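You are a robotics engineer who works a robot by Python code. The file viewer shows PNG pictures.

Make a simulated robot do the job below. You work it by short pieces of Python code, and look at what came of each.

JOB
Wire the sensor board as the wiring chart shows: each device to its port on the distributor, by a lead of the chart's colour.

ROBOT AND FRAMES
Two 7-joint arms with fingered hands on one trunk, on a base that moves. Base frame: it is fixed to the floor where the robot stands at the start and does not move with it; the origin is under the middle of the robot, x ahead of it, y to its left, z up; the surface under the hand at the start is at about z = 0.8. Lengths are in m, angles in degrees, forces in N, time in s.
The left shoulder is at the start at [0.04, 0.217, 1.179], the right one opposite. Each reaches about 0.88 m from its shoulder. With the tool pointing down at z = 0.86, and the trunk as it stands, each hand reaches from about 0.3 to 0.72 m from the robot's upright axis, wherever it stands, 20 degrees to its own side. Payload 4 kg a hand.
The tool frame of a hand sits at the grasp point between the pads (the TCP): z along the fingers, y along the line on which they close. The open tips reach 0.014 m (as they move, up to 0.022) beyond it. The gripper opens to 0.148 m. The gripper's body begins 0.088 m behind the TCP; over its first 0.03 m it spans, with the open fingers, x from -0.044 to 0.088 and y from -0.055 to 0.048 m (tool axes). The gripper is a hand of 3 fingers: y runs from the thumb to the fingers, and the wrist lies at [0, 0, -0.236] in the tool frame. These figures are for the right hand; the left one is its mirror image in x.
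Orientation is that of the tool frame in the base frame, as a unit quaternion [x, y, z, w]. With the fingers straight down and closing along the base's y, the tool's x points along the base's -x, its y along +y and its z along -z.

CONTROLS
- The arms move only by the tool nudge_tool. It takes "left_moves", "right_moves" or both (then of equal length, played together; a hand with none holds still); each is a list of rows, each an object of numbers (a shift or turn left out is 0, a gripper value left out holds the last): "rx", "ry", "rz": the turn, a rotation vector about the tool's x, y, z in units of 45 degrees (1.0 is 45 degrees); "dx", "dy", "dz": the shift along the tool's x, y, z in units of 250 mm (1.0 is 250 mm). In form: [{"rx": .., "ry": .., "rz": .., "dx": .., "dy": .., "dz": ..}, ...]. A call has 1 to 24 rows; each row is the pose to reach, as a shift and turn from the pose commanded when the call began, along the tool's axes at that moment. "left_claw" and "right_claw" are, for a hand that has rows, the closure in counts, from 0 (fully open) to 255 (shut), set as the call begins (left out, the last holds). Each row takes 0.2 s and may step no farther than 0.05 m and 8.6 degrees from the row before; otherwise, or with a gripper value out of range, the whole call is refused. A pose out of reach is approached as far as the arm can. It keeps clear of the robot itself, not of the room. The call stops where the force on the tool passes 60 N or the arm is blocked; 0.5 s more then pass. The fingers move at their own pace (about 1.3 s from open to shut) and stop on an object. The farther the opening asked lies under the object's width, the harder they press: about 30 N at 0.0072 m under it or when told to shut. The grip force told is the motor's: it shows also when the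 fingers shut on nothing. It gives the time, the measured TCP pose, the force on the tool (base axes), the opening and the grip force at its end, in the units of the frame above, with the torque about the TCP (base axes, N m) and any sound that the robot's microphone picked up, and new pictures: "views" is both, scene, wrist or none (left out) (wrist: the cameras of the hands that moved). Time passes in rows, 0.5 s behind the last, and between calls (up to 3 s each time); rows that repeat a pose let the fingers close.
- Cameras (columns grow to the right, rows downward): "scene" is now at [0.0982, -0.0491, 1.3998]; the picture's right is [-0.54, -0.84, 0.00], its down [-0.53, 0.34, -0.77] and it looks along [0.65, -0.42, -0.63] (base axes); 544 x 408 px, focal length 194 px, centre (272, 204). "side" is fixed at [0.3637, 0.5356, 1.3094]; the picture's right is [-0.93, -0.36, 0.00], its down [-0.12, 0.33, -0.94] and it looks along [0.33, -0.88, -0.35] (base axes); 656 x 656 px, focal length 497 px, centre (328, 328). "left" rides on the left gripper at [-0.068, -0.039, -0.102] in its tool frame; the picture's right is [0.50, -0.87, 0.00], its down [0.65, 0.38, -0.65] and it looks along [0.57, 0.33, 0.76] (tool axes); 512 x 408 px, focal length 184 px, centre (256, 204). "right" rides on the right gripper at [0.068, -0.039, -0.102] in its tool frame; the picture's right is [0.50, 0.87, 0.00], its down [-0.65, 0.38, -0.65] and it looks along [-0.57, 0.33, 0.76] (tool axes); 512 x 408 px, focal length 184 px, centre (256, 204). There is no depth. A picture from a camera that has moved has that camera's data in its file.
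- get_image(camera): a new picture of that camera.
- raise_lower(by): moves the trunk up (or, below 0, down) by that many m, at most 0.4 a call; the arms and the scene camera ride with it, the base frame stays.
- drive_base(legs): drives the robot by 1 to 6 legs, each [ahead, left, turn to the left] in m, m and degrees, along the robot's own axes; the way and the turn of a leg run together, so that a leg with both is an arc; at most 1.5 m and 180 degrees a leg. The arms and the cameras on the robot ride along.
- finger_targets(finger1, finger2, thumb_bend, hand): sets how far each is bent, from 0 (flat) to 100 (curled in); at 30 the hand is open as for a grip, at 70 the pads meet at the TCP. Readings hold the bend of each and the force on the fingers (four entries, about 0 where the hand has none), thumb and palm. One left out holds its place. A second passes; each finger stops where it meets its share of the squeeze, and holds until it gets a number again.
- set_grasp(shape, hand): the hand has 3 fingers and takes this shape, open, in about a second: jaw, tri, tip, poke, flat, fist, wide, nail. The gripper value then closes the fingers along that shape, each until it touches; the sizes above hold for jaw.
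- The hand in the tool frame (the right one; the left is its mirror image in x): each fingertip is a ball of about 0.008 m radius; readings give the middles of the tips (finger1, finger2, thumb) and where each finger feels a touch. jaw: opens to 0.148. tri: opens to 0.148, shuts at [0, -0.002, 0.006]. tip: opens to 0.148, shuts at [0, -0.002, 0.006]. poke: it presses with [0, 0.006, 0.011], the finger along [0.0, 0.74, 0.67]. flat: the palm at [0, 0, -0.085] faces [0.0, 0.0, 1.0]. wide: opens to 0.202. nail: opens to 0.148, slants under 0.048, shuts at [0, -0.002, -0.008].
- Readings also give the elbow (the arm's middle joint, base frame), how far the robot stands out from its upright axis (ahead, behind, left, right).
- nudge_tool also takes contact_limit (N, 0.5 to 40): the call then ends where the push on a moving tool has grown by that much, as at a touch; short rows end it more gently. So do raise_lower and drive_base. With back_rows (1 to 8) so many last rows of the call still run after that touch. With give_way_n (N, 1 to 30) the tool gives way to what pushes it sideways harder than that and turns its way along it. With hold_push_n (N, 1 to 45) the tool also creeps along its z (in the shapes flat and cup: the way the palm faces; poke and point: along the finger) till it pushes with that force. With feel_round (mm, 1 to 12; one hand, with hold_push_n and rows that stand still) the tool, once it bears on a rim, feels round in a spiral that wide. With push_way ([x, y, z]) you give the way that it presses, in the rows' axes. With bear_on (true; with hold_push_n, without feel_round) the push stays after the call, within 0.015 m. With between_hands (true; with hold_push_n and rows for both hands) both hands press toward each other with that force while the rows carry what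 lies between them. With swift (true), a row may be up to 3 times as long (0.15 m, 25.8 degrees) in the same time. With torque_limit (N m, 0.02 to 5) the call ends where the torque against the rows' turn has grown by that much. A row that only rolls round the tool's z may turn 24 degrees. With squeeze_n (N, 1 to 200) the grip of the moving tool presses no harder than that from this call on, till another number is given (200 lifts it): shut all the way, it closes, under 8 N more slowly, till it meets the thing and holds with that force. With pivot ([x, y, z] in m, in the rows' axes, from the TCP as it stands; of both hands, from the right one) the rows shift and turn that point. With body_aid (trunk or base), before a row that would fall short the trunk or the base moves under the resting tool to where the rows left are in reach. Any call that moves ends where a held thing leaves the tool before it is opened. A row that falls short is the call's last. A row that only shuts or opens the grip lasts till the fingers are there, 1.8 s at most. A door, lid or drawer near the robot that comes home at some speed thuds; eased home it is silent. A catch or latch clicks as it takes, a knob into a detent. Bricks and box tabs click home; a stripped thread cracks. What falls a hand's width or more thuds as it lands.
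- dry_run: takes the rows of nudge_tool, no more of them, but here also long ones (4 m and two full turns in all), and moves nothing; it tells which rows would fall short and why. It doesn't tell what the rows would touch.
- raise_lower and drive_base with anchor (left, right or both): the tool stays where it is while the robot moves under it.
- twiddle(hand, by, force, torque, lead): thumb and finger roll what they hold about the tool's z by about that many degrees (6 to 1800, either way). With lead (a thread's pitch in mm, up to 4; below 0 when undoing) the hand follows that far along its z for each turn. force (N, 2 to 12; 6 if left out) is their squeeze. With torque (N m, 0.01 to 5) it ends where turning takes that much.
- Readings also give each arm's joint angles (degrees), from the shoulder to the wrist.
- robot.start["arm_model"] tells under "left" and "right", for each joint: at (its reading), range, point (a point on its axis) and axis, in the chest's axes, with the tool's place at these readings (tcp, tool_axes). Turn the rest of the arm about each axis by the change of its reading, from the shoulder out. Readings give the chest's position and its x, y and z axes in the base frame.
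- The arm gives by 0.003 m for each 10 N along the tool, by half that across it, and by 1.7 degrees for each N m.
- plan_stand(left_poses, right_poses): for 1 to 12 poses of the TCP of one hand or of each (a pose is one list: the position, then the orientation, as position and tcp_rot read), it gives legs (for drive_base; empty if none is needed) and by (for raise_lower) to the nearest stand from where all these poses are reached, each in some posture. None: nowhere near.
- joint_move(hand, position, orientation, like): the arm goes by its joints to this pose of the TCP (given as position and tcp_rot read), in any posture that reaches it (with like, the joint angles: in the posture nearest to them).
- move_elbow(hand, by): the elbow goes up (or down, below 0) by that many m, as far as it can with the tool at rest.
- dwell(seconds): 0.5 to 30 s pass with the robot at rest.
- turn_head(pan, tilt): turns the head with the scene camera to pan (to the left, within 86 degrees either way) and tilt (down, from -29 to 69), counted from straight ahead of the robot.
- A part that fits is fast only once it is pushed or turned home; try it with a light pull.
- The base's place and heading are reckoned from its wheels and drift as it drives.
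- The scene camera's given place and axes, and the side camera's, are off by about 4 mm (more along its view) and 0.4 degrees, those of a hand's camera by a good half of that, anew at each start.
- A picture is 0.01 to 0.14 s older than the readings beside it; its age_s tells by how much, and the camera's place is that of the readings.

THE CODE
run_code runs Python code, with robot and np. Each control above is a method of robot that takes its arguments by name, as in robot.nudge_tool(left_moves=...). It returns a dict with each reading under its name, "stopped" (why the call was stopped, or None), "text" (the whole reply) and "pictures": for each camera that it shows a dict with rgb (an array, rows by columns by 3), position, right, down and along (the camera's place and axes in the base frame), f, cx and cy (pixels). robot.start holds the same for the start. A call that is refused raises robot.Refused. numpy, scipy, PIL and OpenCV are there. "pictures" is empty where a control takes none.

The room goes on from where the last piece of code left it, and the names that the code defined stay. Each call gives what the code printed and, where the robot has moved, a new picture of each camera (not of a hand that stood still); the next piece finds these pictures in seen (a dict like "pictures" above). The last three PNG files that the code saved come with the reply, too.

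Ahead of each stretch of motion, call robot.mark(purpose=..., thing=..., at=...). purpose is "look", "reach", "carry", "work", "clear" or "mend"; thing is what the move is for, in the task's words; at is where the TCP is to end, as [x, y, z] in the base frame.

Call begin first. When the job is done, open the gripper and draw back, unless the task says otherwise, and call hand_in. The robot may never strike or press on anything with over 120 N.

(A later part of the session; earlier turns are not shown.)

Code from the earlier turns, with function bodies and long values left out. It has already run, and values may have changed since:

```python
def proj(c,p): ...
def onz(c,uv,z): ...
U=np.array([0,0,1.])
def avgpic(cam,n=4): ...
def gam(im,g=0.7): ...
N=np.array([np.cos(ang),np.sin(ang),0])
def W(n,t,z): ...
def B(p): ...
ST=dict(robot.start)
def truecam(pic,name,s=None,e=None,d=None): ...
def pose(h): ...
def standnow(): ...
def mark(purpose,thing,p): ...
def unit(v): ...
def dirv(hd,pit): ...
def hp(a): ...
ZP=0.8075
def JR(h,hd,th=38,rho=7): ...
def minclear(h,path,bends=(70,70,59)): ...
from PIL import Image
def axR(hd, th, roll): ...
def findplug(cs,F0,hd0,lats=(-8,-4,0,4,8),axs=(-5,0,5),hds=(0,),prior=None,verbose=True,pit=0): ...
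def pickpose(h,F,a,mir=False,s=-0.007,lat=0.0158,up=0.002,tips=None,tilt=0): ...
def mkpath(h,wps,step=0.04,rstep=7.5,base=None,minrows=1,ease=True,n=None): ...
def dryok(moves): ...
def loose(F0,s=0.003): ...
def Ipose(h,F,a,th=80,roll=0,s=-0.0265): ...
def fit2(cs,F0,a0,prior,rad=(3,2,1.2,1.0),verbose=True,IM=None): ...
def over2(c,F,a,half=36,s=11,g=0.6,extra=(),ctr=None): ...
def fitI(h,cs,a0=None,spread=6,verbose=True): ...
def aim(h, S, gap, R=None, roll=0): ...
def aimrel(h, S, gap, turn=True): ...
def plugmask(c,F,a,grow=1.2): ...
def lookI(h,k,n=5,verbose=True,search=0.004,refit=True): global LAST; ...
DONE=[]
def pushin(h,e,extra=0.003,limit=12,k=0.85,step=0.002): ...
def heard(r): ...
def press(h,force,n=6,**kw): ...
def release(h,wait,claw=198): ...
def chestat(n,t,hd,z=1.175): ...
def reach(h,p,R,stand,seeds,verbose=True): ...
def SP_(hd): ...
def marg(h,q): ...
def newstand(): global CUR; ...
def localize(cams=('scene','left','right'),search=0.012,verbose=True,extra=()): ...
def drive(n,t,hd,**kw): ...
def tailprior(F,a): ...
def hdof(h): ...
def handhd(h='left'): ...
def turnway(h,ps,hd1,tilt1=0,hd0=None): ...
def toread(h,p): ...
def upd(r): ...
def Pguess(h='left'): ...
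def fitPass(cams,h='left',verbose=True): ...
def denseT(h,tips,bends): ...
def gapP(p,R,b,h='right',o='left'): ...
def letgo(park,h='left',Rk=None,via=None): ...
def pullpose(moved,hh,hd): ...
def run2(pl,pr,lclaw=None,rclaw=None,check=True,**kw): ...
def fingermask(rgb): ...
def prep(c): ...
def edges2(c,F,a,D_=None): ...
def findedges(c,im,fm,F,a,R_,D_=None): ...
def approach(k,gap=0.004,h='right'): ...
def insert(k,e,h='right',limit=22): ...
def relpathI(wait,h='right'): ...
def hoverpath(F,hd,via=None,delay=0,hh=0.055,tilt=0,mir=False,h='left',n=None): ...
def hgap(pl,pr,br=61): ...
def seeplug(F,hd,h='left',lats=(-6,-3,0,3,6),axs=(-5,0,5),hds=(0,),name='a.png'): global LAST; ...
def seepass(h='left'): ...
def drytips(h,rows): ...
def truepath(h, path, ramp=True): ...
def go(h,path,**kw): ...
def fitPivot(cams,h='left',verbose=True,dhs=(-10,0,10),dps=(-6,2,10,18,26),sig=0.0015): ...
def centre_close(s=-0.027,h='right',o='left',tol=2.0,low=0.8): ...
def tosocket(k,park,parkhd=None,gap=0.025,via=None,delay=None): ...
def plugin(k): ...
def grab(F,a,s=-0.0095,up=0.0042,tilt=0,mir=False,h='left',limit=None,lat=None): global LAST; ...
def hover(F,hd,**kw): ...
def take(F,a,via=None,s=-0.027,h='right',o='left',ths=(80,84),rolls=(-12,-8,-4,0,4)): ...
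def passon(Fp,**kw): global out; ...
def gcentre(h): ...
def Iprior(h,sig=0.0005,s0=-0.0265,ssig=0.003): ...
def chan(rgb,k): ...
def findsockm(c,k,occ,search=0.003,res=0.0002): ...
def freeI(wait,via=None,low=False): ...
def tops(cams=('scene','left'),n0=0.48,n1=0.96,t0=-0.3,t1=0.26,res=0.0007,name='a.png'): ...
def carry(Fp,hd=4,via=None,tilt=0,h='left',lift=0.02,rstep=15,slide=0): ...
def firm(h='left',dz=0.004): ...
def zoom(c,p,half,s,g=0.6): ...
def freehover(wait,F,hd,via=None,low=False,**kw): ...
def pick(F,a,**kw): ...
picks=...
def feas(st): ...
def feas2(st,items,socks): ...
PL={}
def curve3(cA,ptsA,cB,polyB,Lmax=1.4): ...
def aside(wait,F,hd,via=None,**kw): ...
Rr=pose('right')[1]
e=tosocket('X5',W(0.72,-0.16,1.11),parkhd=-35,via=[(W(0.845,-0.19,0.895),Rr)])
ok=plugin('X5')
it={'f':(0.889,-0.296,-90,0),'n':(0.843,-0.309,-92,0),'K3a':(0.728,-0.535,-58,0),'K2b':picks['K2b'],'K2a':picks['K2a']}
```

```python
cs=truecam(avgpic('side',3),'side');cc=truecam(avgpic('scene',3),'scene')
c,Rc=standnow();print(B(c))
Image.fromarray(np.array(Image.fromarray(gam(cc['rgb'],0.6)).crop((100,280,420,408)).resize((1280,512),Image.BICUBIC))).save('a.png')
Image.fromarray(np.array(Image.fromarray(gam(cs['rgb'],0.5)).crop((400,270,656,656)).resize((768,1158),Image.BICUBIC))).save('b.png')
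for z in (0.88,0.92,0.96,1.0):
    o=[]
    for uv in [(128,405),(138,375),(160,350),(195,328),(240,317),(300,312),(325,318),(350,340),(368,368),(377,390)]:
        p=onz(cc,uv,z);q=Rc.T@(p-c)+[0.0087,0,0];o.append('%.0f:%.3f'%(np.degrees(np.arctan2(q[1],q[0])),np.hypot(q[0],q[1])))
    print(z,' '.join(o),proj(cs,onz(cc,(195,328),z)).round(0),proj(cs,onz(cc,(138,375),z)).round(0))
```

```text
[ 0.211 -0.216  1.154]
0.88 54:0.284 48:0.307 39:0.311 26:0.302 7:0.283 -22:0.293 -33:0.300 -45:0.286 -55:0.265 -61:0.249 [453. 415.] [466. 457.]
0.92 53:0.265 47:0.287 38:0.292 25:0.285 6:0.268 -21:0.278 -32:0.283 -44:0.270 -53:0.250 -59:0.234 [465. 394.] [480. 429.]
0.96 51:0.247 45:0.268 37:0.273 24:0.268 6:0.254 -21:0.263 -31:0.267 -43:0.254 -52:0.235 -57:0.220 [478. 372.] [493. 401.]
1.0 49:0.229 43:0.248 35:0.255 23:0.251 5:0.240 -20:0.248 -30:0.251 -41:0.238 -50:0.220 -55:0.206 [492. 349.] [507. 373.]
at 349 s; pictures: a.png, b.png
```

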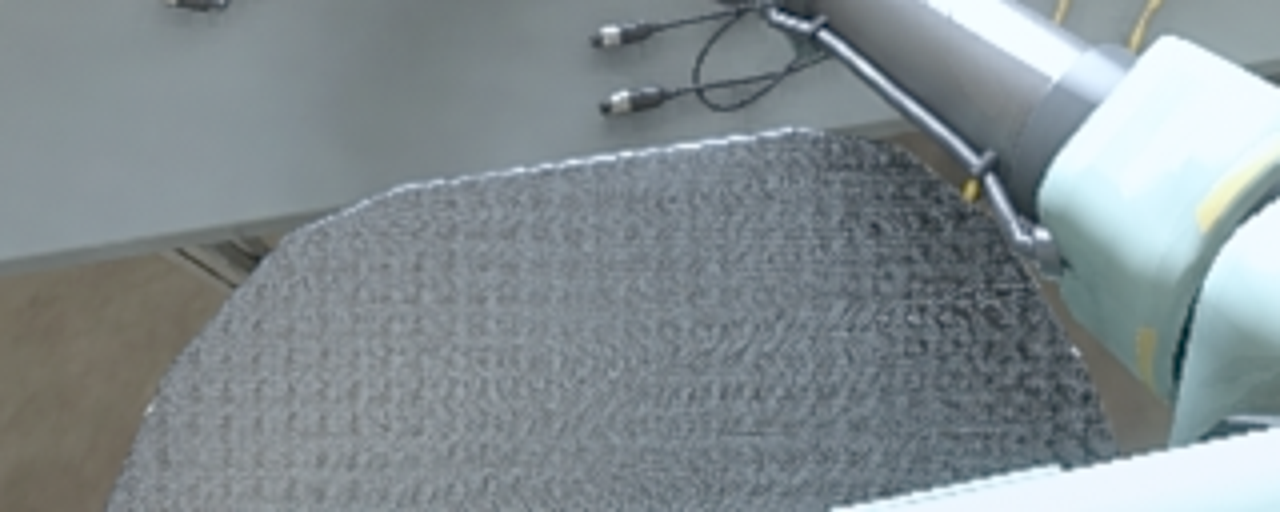

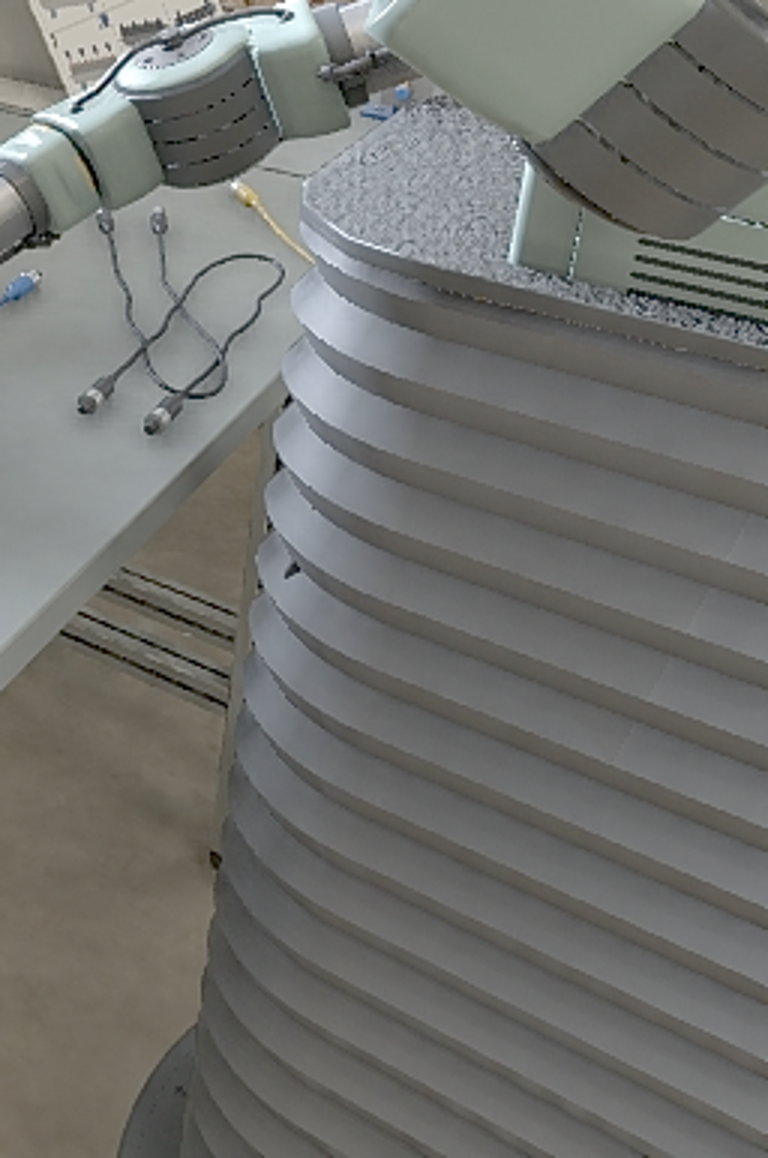

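```python
for hd in (-88,-92,-100):
    pg,Rg=pickpose('left',W(0.889,-0.296,ZP),dirv(hd,0),s=-0.0095,lat=0.0175,up=0.0046)
    print(hd,B(pg),minclear('left',[(pg+z*U,Rg) for z in (0,0.03,0.055)],(69,69,57)))
r=freeI((W(0.80,-0.31,1.0),axR(20,80,0)),via=[(W(0.81,-0.17,0.935),axR(6,80,0))])
```

```text
-88 [ 0.902 -0.286  0.818] {'dist': 21.3, 'dev': 3.1, 'plate': 38.0, 'table': 13.0}
-92 [ 0.902 -0.287  0.818] {'dist': 20.7, 'dev': 2.6, 'plate': 37.4, 'table': 13.0}
-100 [ 0.904 -0.289  0.818] {'dist': 14.8, 'dev': 1.6, 'plate': 36.3, 'table': 13.0}
cmd corr [-8.7  0.6 -1.7]
t 352.9 stop: None | right B [ 0.802 -0.311  1.002] F [-0.3  0.9 -0.6] Tq [0.02 0.04 0.03] w 0.0323 gf 0.1 bend [61.0, 61.0, 61.0] ff [0.1, 0.0, 0.0, 0.0, 0.0, 0.2]
   tips [[0.022, 0.013, 0.0065], [-0.0223, 0.0132, 0.006], [0.0003, -0.0239, 0.0058]] q [83.8, 41.6, -106.6, 126.5, 10.3, -77.6, -57.7]
hand gap 83 []
at 353 s; pictures: scene, right, side
```

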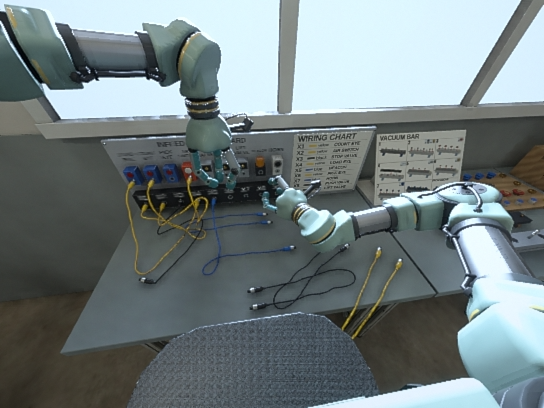

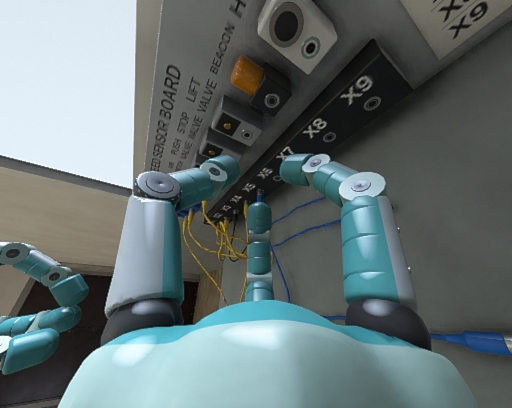

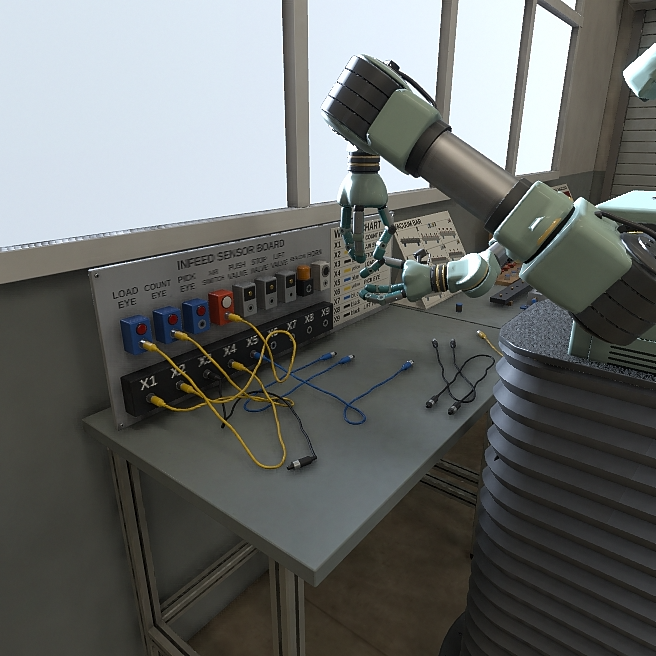

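```python
LEAN=0
def pickpose(h,F,a,mir=False,s=-0.007,lat=0.0158,up=0.002,tips=None,tilt=0):
    hd=hp(a)[0];R=JR(h,hd+(180 if mir else 0),tilt,LEAN);t=(np.array(ST[h+'_fingertips']) if tips is None else tips)[:2].mean(0)
    y=unit(R[:,1]*[1,1,0]);return F+s*a+lat*y+U*up-R@t,R
def turnway(h,ps,hd1,tilt1=0,hd0=None):
    hd0=handhd(h) if hd0 is None else hd0;P_=np.array([pose(h)[0]]+list(ps));s=np.r_[0,np.cumsum(np.linalg.norm(np.diff(P_,axis=0),axis=1))];s=s[1:]/s[-1]
    return [(p,JR(h,hd0+(hd1-hd0)*u,tilt1*u,LEAN*u)) for p,u in zip(ps,s)]
for LEAN in (-3,3):
    pg,Rg=pickpose('left',W(0.889,-0.296,ZP),dirv(-91,0),s=-0.0095,lat=0.0175,up=0.0046)
    print(LEAN,B(Rg[:,2]),minclear('left',[(pg+z*U,Rg) for z in (0,0.03,0.055)],(69,69,57)))
    if Rg[:,2]@N>0:good=LEAN
LEAN=good
it={'f':(0.889,-0.296,-91,0),'K3a':(0.728,-0.535,-58,0)}
for tb in (-0.265,-0.28):
    for hd in (-13,-15):feas2((0.213,tb,hd,1.15),it,['X7','X9','HORN'])
```

```text
-3 [-0.052  0.001 -0.999] {'dist': 15.8, 'dev': -8.6, 'plate': 24.9, 'table': 12.7}
3 [ 0.052 -0.001 -0.999] {'dist': 24.1, 'dev': 14.2, 'plate': 50.2, 'table': 12.8}
(0.213, -0.265, -13, 1.15) f:5(0.634) K3a:2(0.634) X7:8 X9:28 HORN:30
(0.213, -0.265, -15, 1.15) f:9(0.627) K3a:6(0.627) X7:5 X9:25 HORN:28
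(0.213, -0.28, -13, 1.15) f:7(0.629) K3a:7(0.623) X7:5 X9:26 HORN:28
(0.213, -0.28, -15, 1.15) f:10(0.622) K3a:10(0.616) X7:2 X9:23 HORN:26
at 353 s; pictures: none, as the robot has not moved
```

```python
THING='blue lead for X7'
mark('reach',THING,W(0.717,-0.35,1.11))
r=drive(0.212,-0.275,-13.5)
pics=localize()
c,Rc=standnow();print(B(c),hp(Rc[:,0]),B(pose('left')[0]),handhd('left'),B(pose('right')[0]))
cs=truecam(avgpic('side',3),'side');cl=truecam(avgpic('left',3),'left');cc=truecam(avgpic('scene',3),'scene')
for k,(n,t,hd) in {'B1n':(0.843,-0.309,-96),'B1f':(0.889,-0.296,-100)}.items():
    o=findplug([cl,cs],W(n,t,ZP),hd);PL[k]=o
```

```text
stop None chest [ 0.217 -0.273  1.157] hd -13.6 []
drift [ -5.1  13.  -13.9] change [ 0.7  6.4 -6.5] sd [0.6 1.8 2.5] rms 0.66
s:X6(0.81 -0.2 0.6) s:X7(0.91 -0.4 -0.4) s:X8(0.81 -0.2 -0.2) s:X9(0.83 -0.2 -2.2) s:PICK(0.90 -0.8 1.0) s:PUSH(0.96 -0.2 0.2) s:STOP(0.86 0.0 -1.0) s:LIFT(0.98 0.2 -0.6) l:X6(0.96 -0.2 0.6) l:X7(0.93 0.0 0.2) l:X8(0.94 -0.4 0.0) l:X9(0.95 -0.6 -0.4) l:PUSH(0.95 0.8 0.8) l:STOP(0.95 1.2 0.4) l:LIFT(0.94 0.6 0.4) l:BEACON(0.95 0.2 0.6) l:HORN(0.94 -0.2 0.2) r:X6(0.92 2.4 0.2) r:X9(0.92 2.0 -0.6) r:PUSH(0.95 2.0 0.6) r:STOP(0.96 2.4 0.4) r:LIFT(0.96 2.4 0.8)
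[ 0.216 -0.267  1.157] (np.float64(-13.966120510616989), np.float64(-0.2692911551579618)) [ 0.719 -0.334  1.111] -48.694357139999724 [ 0.764 -0.498  1.001]
fit F [ 0.841 -0.308  0.808] hd -95.5 pit -0.1 k 0.97 score 83.9/106 sd [0.3 0.3 0.4] [0.8 0.8] prior [ 0.7 -0.1  0.6]
fit F [ 0.888 -0.296  0.808] hd -98.8 pit -0.8 k 1.03 score 86.4/106 sd [0.3 0.3 0.3] [0.8 0.8] prior [ 0.9 -0.7  1.4]
at 355 s; pictures: scene, right, left, side
```

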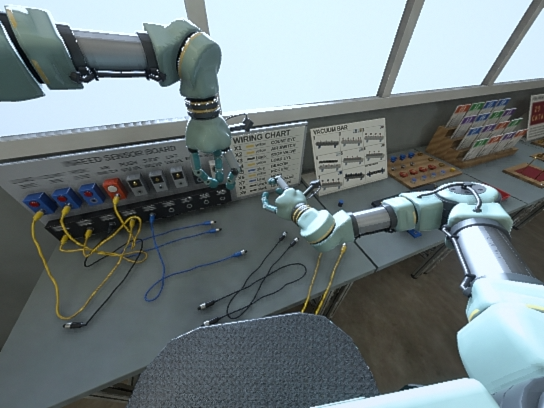

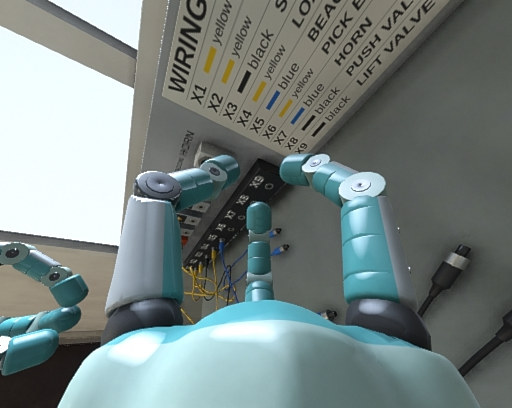

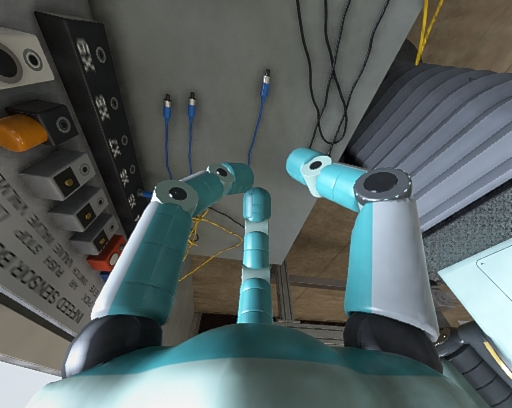

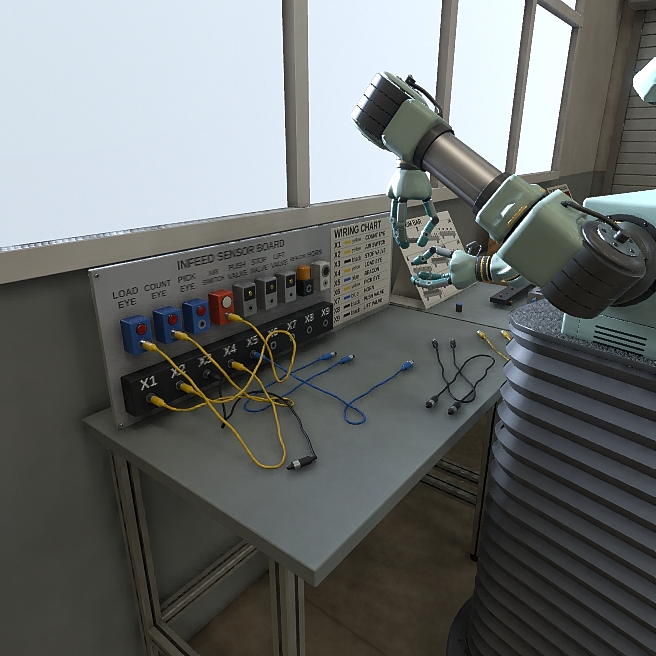

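```python
F,a=PL['B1f'];via=[W(0.79,-0.315,1.01),W(0.868,-0.294,0.905)]
pl,pg,sw=hoverpath(F,-93,via=via,hh=0.045);mc=minclear('left',pl,(69,69,57));print(mc,len(pl))
if min(mc.values())>10:
    r=hover(F,-93,via=via,hh=0.045)
    if r and not r['stopped']:F1,a1=seeplug(F,hp(a)[0],lats=(-3,0,3),axs=(-3,0,3))
```

```text
{'dist': 22.6, 'dev': 17.0, 'plate': 50.0, 'table': 55.9} 8
rows 8 hand gap 93 {'dist': 23.2, 'dev': 17.0, 'plate': 50.0, 'table': 55.9}
cmd corr [-1.4 -1.4  0.3]
t 357.6 stop: None | left B [ 0.901 -0.286  0.863] F [-0.8  0.4 -0.6] Tq [-0.    0.01  0.01] w 0.0233 gf 0.2 bend [69.0, 69.0, 57.0] ff [0.1, 0.1, 0.0, 0.0, 0.0, 0.0]
   tips [[-0.0083, 0.0052, 0.0057], [0.0088, 0.0036, 0.0058], [-0.0004, -0.0319, 0.0058]] q [92.9, 9.2, -117.9, 41.3, -93.4, 85.3, -165.1]
fit F [ 887.5 -294.1  807.3] hd -99.4 pit 0.4 score 49.1/68 sd [0.3 0.3 0.7] [0.3 0.9] prior [-0.2  0.4]
at 358 s; pictures: scene, left, side, a.png
```

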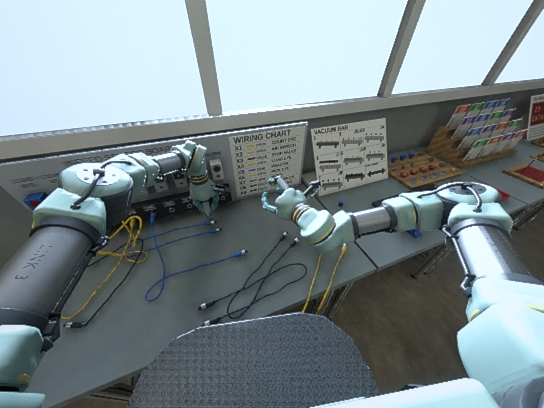

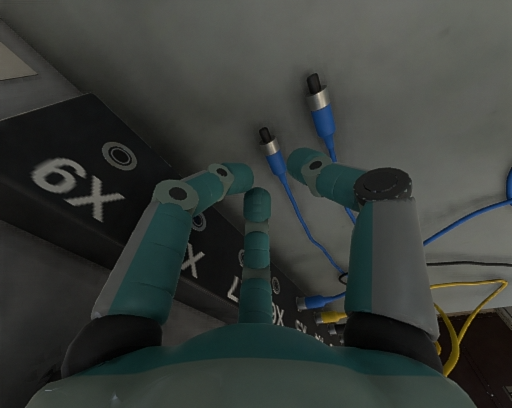

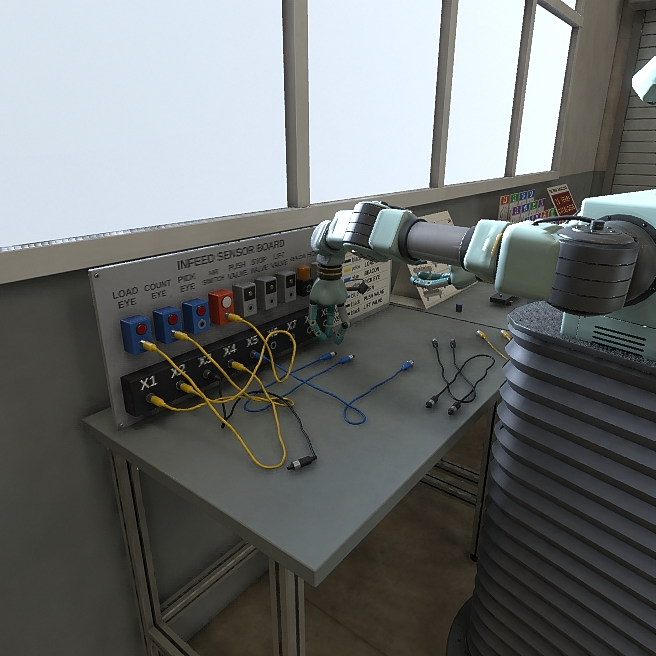

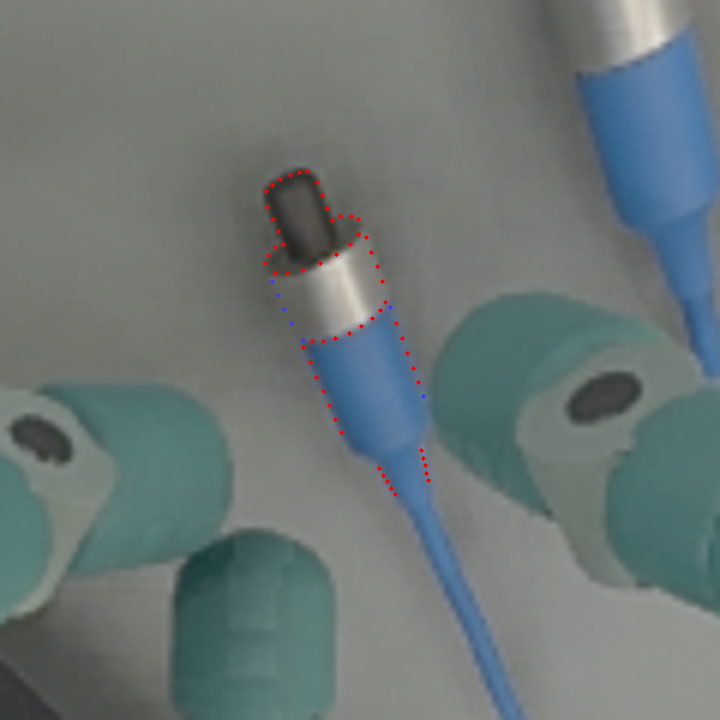

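```python
def turned(F,a,hd,s=-0.0095):
    a2=dirv(hd,0);return F+s*a-s*a2,a2
ok=pick(*turned(F1,a1,-95),up=0.0052)
```

```text
cmd corr [-1.1  0.7  1.8]
t 358.9 stop: None | left B [ 0.903 -0.286  0.82 ] F [0.5 0.5 0.2] Tq [ 0.01 -0.02 -0.01] w 0.0233 gf 0.1 bend [69.0, 69.0, 57.0] ff [0.0, 0.0, 0.0, 0.0, 0.0, 0.0]
   tips [[-0.0083, 0.0052, 0.0057], [0.0088, 0.0036, 0.0058], [-0.0004, -0.0319, 0.0058]] q [87.9, 7.0, -117.8, 35.3, -93.4, 82.9, -169.0]
t 360.2 stop: None | left B [ 0.903 -0.286  0.82 ] F [ 0.   0.3 -0.2] Tq [-0.04 -0.02 -0.03] w 0.0119 gf 5.7 bend [68.0, 68.0, 66.0] ff [3.2, 2.7, 0.0, 0.0, 6.2, 0.1]
   tips [[-0.0084, 0.0066, 0.0063], [0.0082, 0.0073, 0.0061], [0.0, -0.018, 0.0082]] q [87.9, 7.0, -117.8, 35.3, -93.4, 82.8, -168.9]
[[-0.009, 0.0013, 0.0084], [0.009, 0.0011, 0.0083], [-0.0004, -0.0128, 0.0092]]
pick True
at 360 s; pictures: scene, left, side, b.png
```

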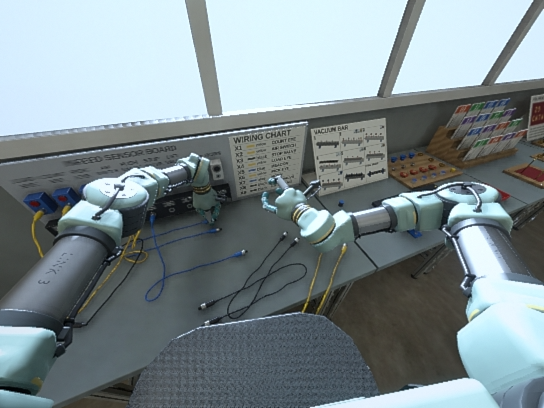

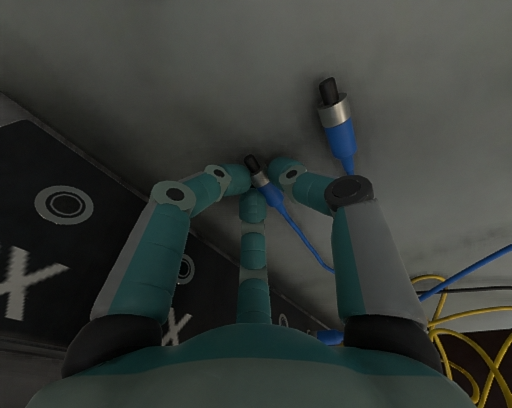

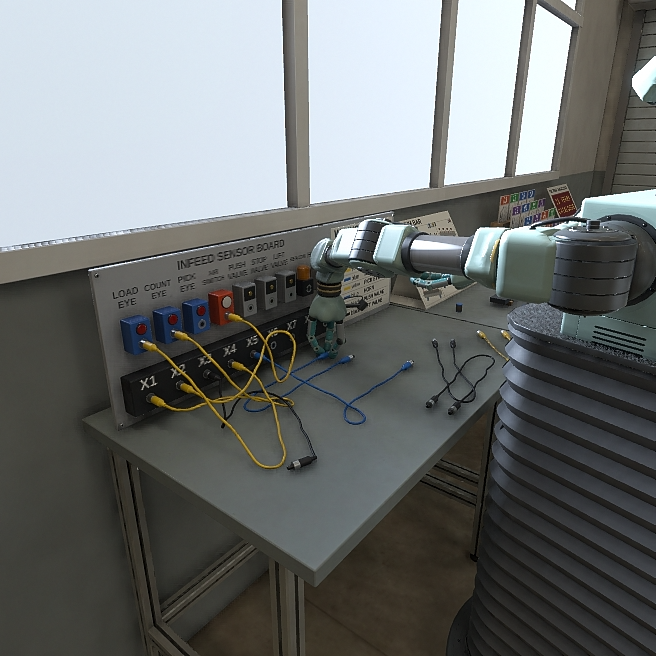

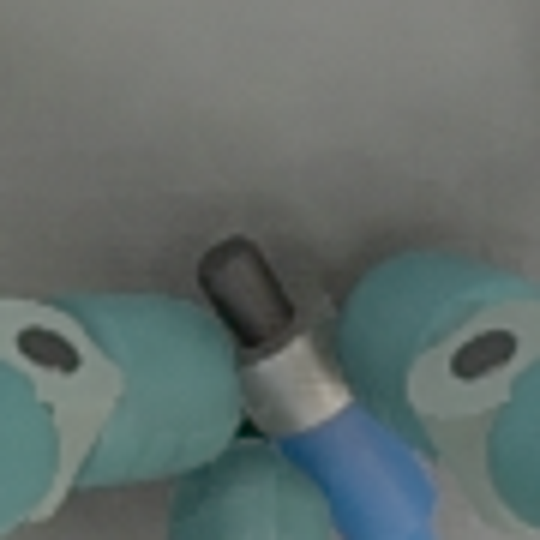

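```python
LEAN=0
def carry(Fp,hd=4,via=None,tilt=0,h='left',lift=0.02,rstep=15,slide=0,see=True):
    p0,R0=pose(h);Rp=JR(h,hd,tilt,0);pp=Fp-Rp@np.array([-0.008,-0.006,0.0095]);hd0=handhd(h);p1=p0+lift*U;pre=[]
    if slide:pre=[(p0+0.005*U-0.3*slide*R0[:,0],R0,0.009)];p1=p1-slide*R0[:,0]
    ps=(via or [p1+(pp-p1)*[0.25,0.25,0.55],p1+(pp-p1)*[0.65,0.65,0.9]])+[pp]
    s=np.r_[0,np.cumsum(np.linalg.norm(np.diff(np.array([p1]+ps),axis=0),axis=1))];s=s[1:]/s[-1]
    w=pre+[(p1,R0,0.016 if slide else 0.009)]+[(p,JR(h,hd0+(hd-hd0)*u,tilt*u,0)) for p,u in zip(ps,s)];sw=abs(hd-hd0)>75
    path=mkpath(h,w,step=0.035,rstep=rstep if sw else 7.8);g=hgap(path,[pose('right')]);mc=minclear(h,path);print('rows',len(path),'hand gap',g,mc)
    if g<15 or min(mc.values())<8:print('too near');return None
    mark('carry',THING,pp);r=go(h,path,**({'swift':True} if sw else {}))
    if r is None or r['stopped']:return None
    print(ST.get(h+'_touch'),heard(r));return seepass() if see else r
ok=passon(W(0.78,-0.255,0.93),via=[W(0.865,-0.28,0.885),W(0.81,-0.265,0.925)]);print(ok)
```

```text
rows 10 hand gap 119 {'dist': 21.3, 'dev': 15.0, 'plate': 48.7, 'table': 17.3}
cmd corr [ 0.3 -0.1  0.3]
t 363.6 stop: None | left B [ 0.772 -0.249  0.939] F [ 0.8 -0.8 -0.5] Tq [-0.    0.01 -0.03] w 0.0111 gf 8.3 bend [68.0, 68.0, 66.0] ff [4.5, 3.8, 0.1, 0.0, 8.6, 0.1]
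   tips [[-0.0084, 0.0066, 0.0063], [0.0082, 0.0073, 0.0061], [0.0, -0.018, 0.0082]] q [107.4, 27.4, -114.9, 90.3, -100.1, 88.0, -40.4]
[[-0.0093, 0.0013, 0.0083], [0.0088, 0.0007, 0.0076], [0.0001, -0.0139, 0.008]] []
fit F [ 782.4 -254.9  928.6] hd 2.9 pit 2.4 score 32.5/68 sd [0.5 0.4 1. ] [0.5 1.3] prior [-0.2 -0.6  0.8 -0.7]
[[-1.4, 12.1, 3.4], [-18.0, 12.4, 4.3], [-9.3, -12.7, 1.8]]
th,roll (80, 0) rows 11 gap 3.1 (np.float64(-0.4), 41, 64)
cmd corr [0.2 1.2 1.1]
t 367.1 stop: None | right B [ 0.751 -0.257  0.928] F [-0.3 -0.2 -0.4] Tq [-0.    0.01  0.02] w 0.0323 gf 0.1 bend [61.0, 61.0, 61.0] ff [0.0, 0.1, 0.0, 0.1, 0.0, 0.0]
   tips [[0.022, 0.013, 0.0065], [-0.0223, 0.0132, 0.006], [0.0003, -0.0239, 0.0058]] q [61.7, 2.0, -101.5, 108.1, 12.7, -113.3, -50.6]
fit F [ 781.6 -253.7  929.7] hd 2.4 pit 1.5 score 37.1/72 sd [1.  0.5 0.4] [0.8 0.6] prior [-0.2 -0.6  0.7 -0.4]
[[-27.6, -23.0, -14.4], [-28.4, 21.3, -14.6], [-23.5, -1.2, 22.2]] mean [-26.5  -1.   -1.5]
t 368.5 stop: None | right B [ 0.751 -0.256  0.927] F [-0.2  0.2  0.5] Tq [ 0.02 -0.04  0.04] w 0.0107 gf 17.4 bend [69.0, 67.0, 66.0] ff [13.7, 15.8, 0.0, 0.0, 16.0, 0.1]
   tips [[0.0089, 0.0047, 0.0052], [-0.0109, 0.0077, 0.0056], [-0.0001, -0.0133, 0.0065]] q [61.7, 2.0, -101.5, 108.0, 12.6, -113.2, -50.5]
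[[0.0052, 0.0032, 0.005], [-0.0068, 0.005, 0.005], [-0.0014, -0.0097, 0.0068]]
t 368.5 stop: None | left B [ 0.773 -0.249  0.939] F [-0.8 -0.5 -0.8] Tq [-0.03 -0.01 -0.04] w 0.0113 gf 8.5 bend [68.0, 68.0, 66.0] ff [4.1, 4.1, 0.0, 0.0, 8.2, 0.0]
   tips [[-0.0084, 0.0066, 0.0063], [0.0082, 0.0073, 0.0061], [0.0005, -0.0176, 0.0078]] q [107.4, 27.4, -114.9, 90.3, -100.1, 88.0, -40.4]
tip radii [10.1 13.3 13.3]
True
at 369 s; pictures: scene, right, left, side, c.png, a.png
```

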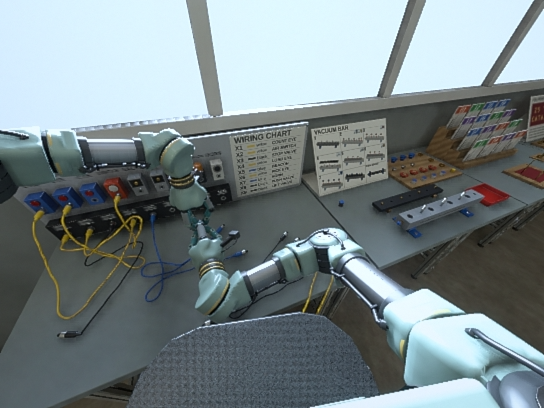

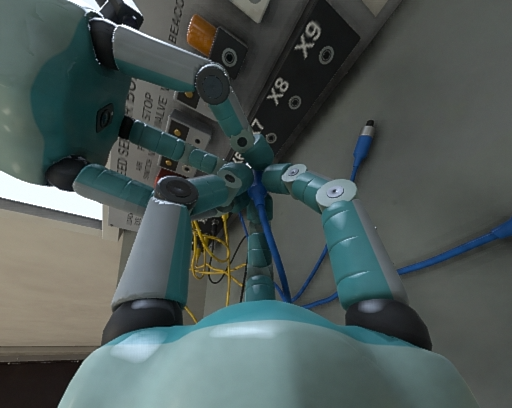

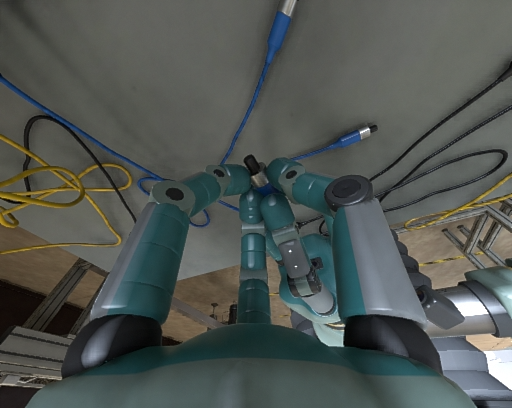

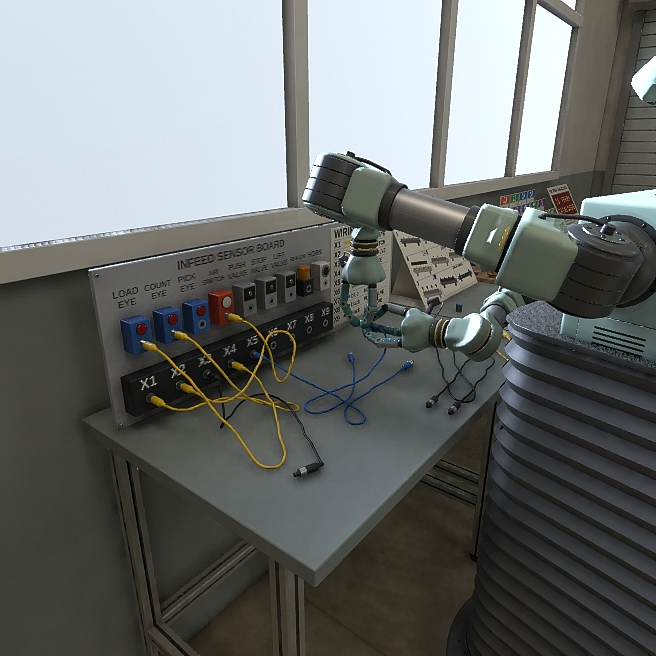

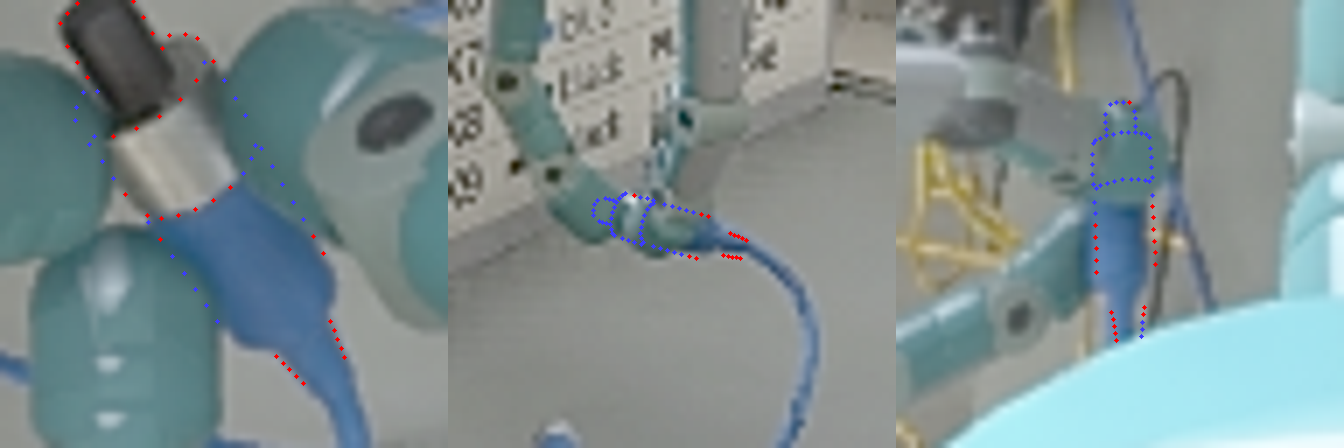

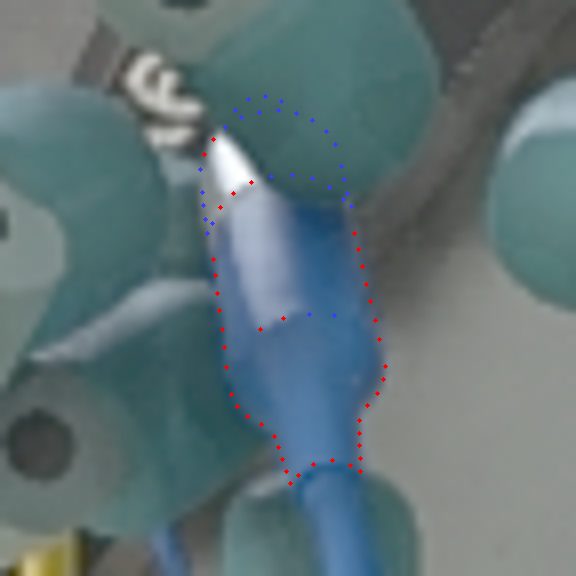

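```python
e=tosocket('X7',W(0.73,-0.24,1.10),parkhd=-30);print(e)
```

```text
t 370.6 stop: stopped in row 3 (left hand): the held thing left the tool; the commanded pose is now the measured one | left B [ 0.777 -0.247  0.945] F [-1.  -0.3 -0.5] Tq [0.01 0.   0.  ] w 0.024 gf 0.0 bend [69.0, 69.0, 57.0] ff [0.0, 0.1, 0.0, 0.1, 0.0, 0.0]
   tips [[-0.0091, 0.0047, 0.0059], [0.0089, 0.0058, 0.0062], [-0.0002, -0.0323, 0.0072]] q [107.9, 27.3, -114.8, 89.0, -99.6, 88.8, -42.1]
fit F [ 779.4 -255.1  928.3] hd -1.1 pit -0.3 score 25.0/72 sd [0.6 0.2 0.3] [0.6 0.5] prior [-1.3 -1.6  0.7]
  in tool: F [ 0.4 -4.1 30. ] a [ 0.066 -0.104  0.992] tip [ 1.  -5.1 39.5]
cmd corr [-0.4  0.4  0.6]
delay 3 gap 37 {'dist': 49.0, 'dev': 88.0, 'plate': 85.0, 'table': 29.7}
t 373.1 stop: None | left B [ 0.729 -0.239  1.101] F [-0.2 -0.1 -0.5] Tq [ 0.   -0.01  0.01] w 0.0232 gf 0.0 bend [69.0, 69.0, 57.0] ff [0.0, 0.0, 0.1, 0.1, 0.0, 0.0]
   tips [[-0.0077, 0.0055, 0.006], [0.0086, 0.0052, 0.0067], [0.0002, -0.0321, 0.0061]] q [125.7, 28.8, -111.8, 93.2, -92.1, 103.4, -81.0]
t 373.1 stop: None | right B [ 0.893 -0.222  0.861] F [-1.  -0.3  0.5] Tq [-0.01  0.01  0.01] w 0.0114 gf 18.2 bend [70.0, 67.0, 66.0] ff [16.1, 18.3, 0.0, 0.0, 17.3, 0.0]
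   tips [[0.0089, 0.0047, 0.0052], [-0.011, 0.007, 0.0055], [0.0002, -0.0137, 0.0053]] q [66.8, -13.0, -112.1, 60.9, 2.1, -75.2, -44.4]
fit F [ 923.2 -221.3  860.7] hd -0.0 pit -1.1 score 21.7/72 sd [0.6 0.2 0.4] [0.6 0.6] prior [-0.5 -1.4  0.7]
  in tool: F [ 0.  -3.4 30. ] a [ 0.06  -0.085  0.995] tip [ 0.6 -4.2 39.5]
anchor X7(0.95 0.6 -1.0) X8(0.97 0.2 -1.4) shift [ 0.6 -0.3  0.8]
tip-socket [-25.4  -0.9   0.5] hd,pit [-0.  -1.1]
[-25.362  -0.911   0.483]
at 373 s; pictures: scene, right, left, side, c.png, b.png
```

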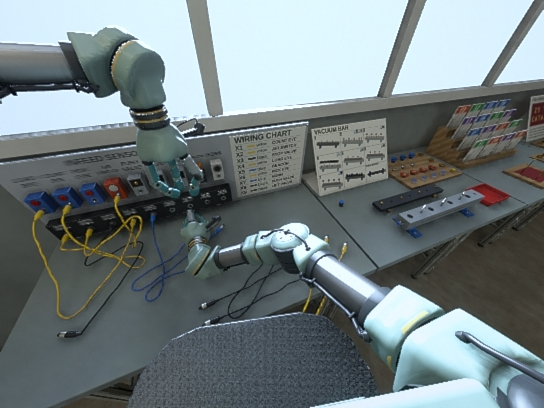

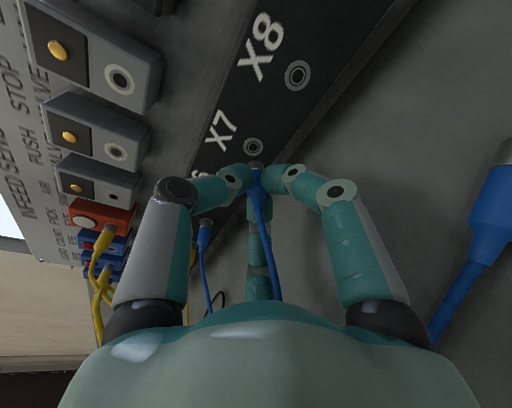

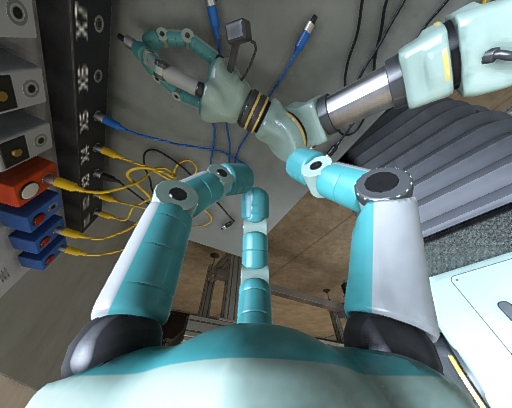

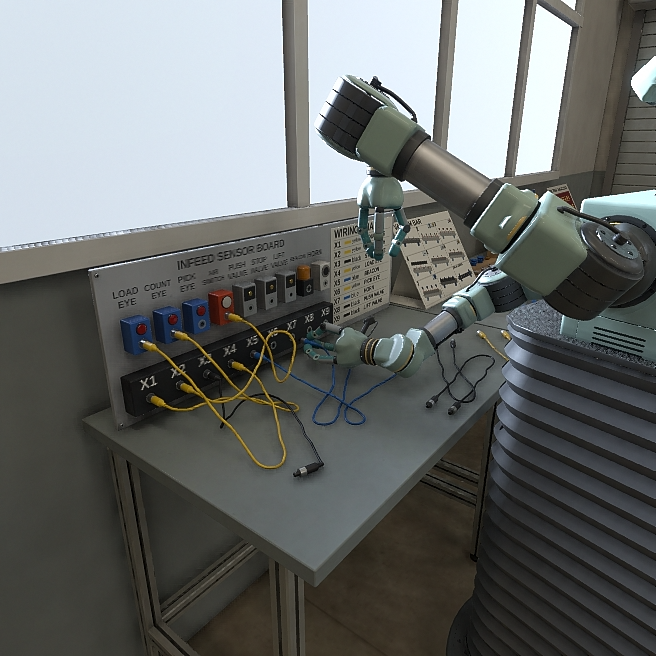

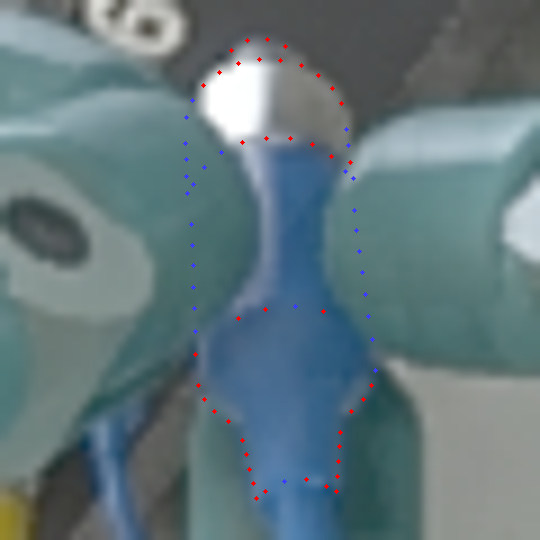

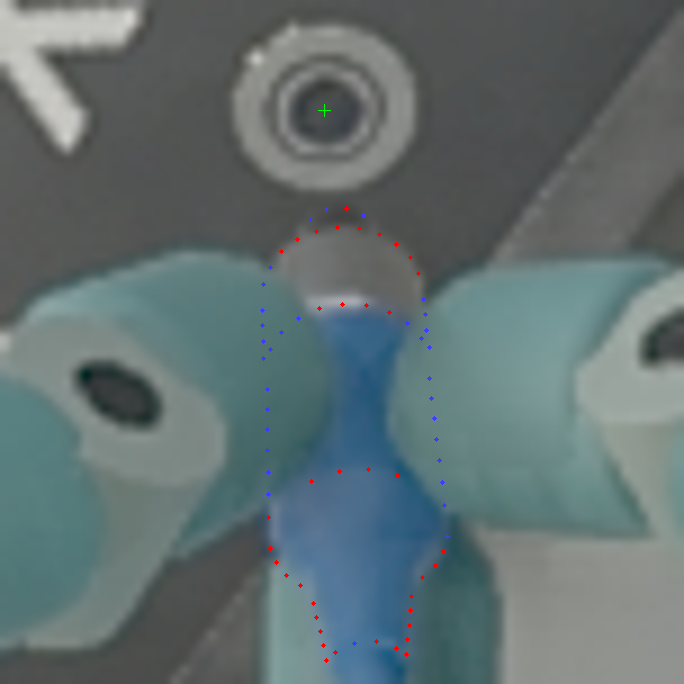

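```python
ok=plugin('X7');print(ok,DONE)
```

```text
t 374.3 stop: None | right B [ 0.914 -0.223  0.858] F [-0.  -0.2 -0.5] Tq [0.01 0.   0.  ] w 0.0114 gf 17.6 bend [70.0, 67.0, 66.0] ff [16.1, 18.2, 0.0, 0.1, 17.3, 0.0]
   tips [[0.0089, 0.0047, 0.0052], [-0.011, 0.007, 0.0055], [0.0002, -0.0137, 0.0053]] q [66.7, -15.8, -114.0, 52.0, -1.6, -68.5, -42.6]
anchor X7(0.85 1.0 -1.2) X8(0.97 0.8 -1.6) shift [ 0.5 -0.7  1. ]
tip-socket [-3.3  0.1 -0.4] hd,pit [0.5 0.1]
t 376.9 stop: stopped in row 9 (right hand): the force on the tool changed by as much as was asked; the commanded pose now lies on the row's line, as far along as the tool got | right B [ 0.928 -0.22   0.859] F [-7.7 -2.   2.7] Tq [ 0.   -0.1  -0.03] w 0.0134 gf 25.4 bend [70.0, 67.0, 66.0] ff [24.9, 25.6, 0.1, 0.1, 27.9, 0.0]
   tips [[0.0088, 0.0047, 0.0042], [-0.0114, 0.0078, 0.0061], [0.0002, -0.0137, 0.0053]] q [66.3, -18.1, -114.7, 45.4, -3.2, -63.7, -42.3]
['heard: snap']
anchor X6(0.86 1.8 -0.4) X7(0.87 2.2 -0.2) X8(0.97 1.4 -1.2) PUSH(0.98 1.8 0.4) shift [ 0.9 -1.6 -0.1]
tip-socket [ 9.3  0.7 -0.5] hd,pit [0.4 0.2]
True ['X1', 'X3', 'X4', 'COUNT', 'X2', 'AIR', 'LOAD', 'X5', 'X7']
at 377 s; pictures: scene, right, side, a.png, b.png
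```

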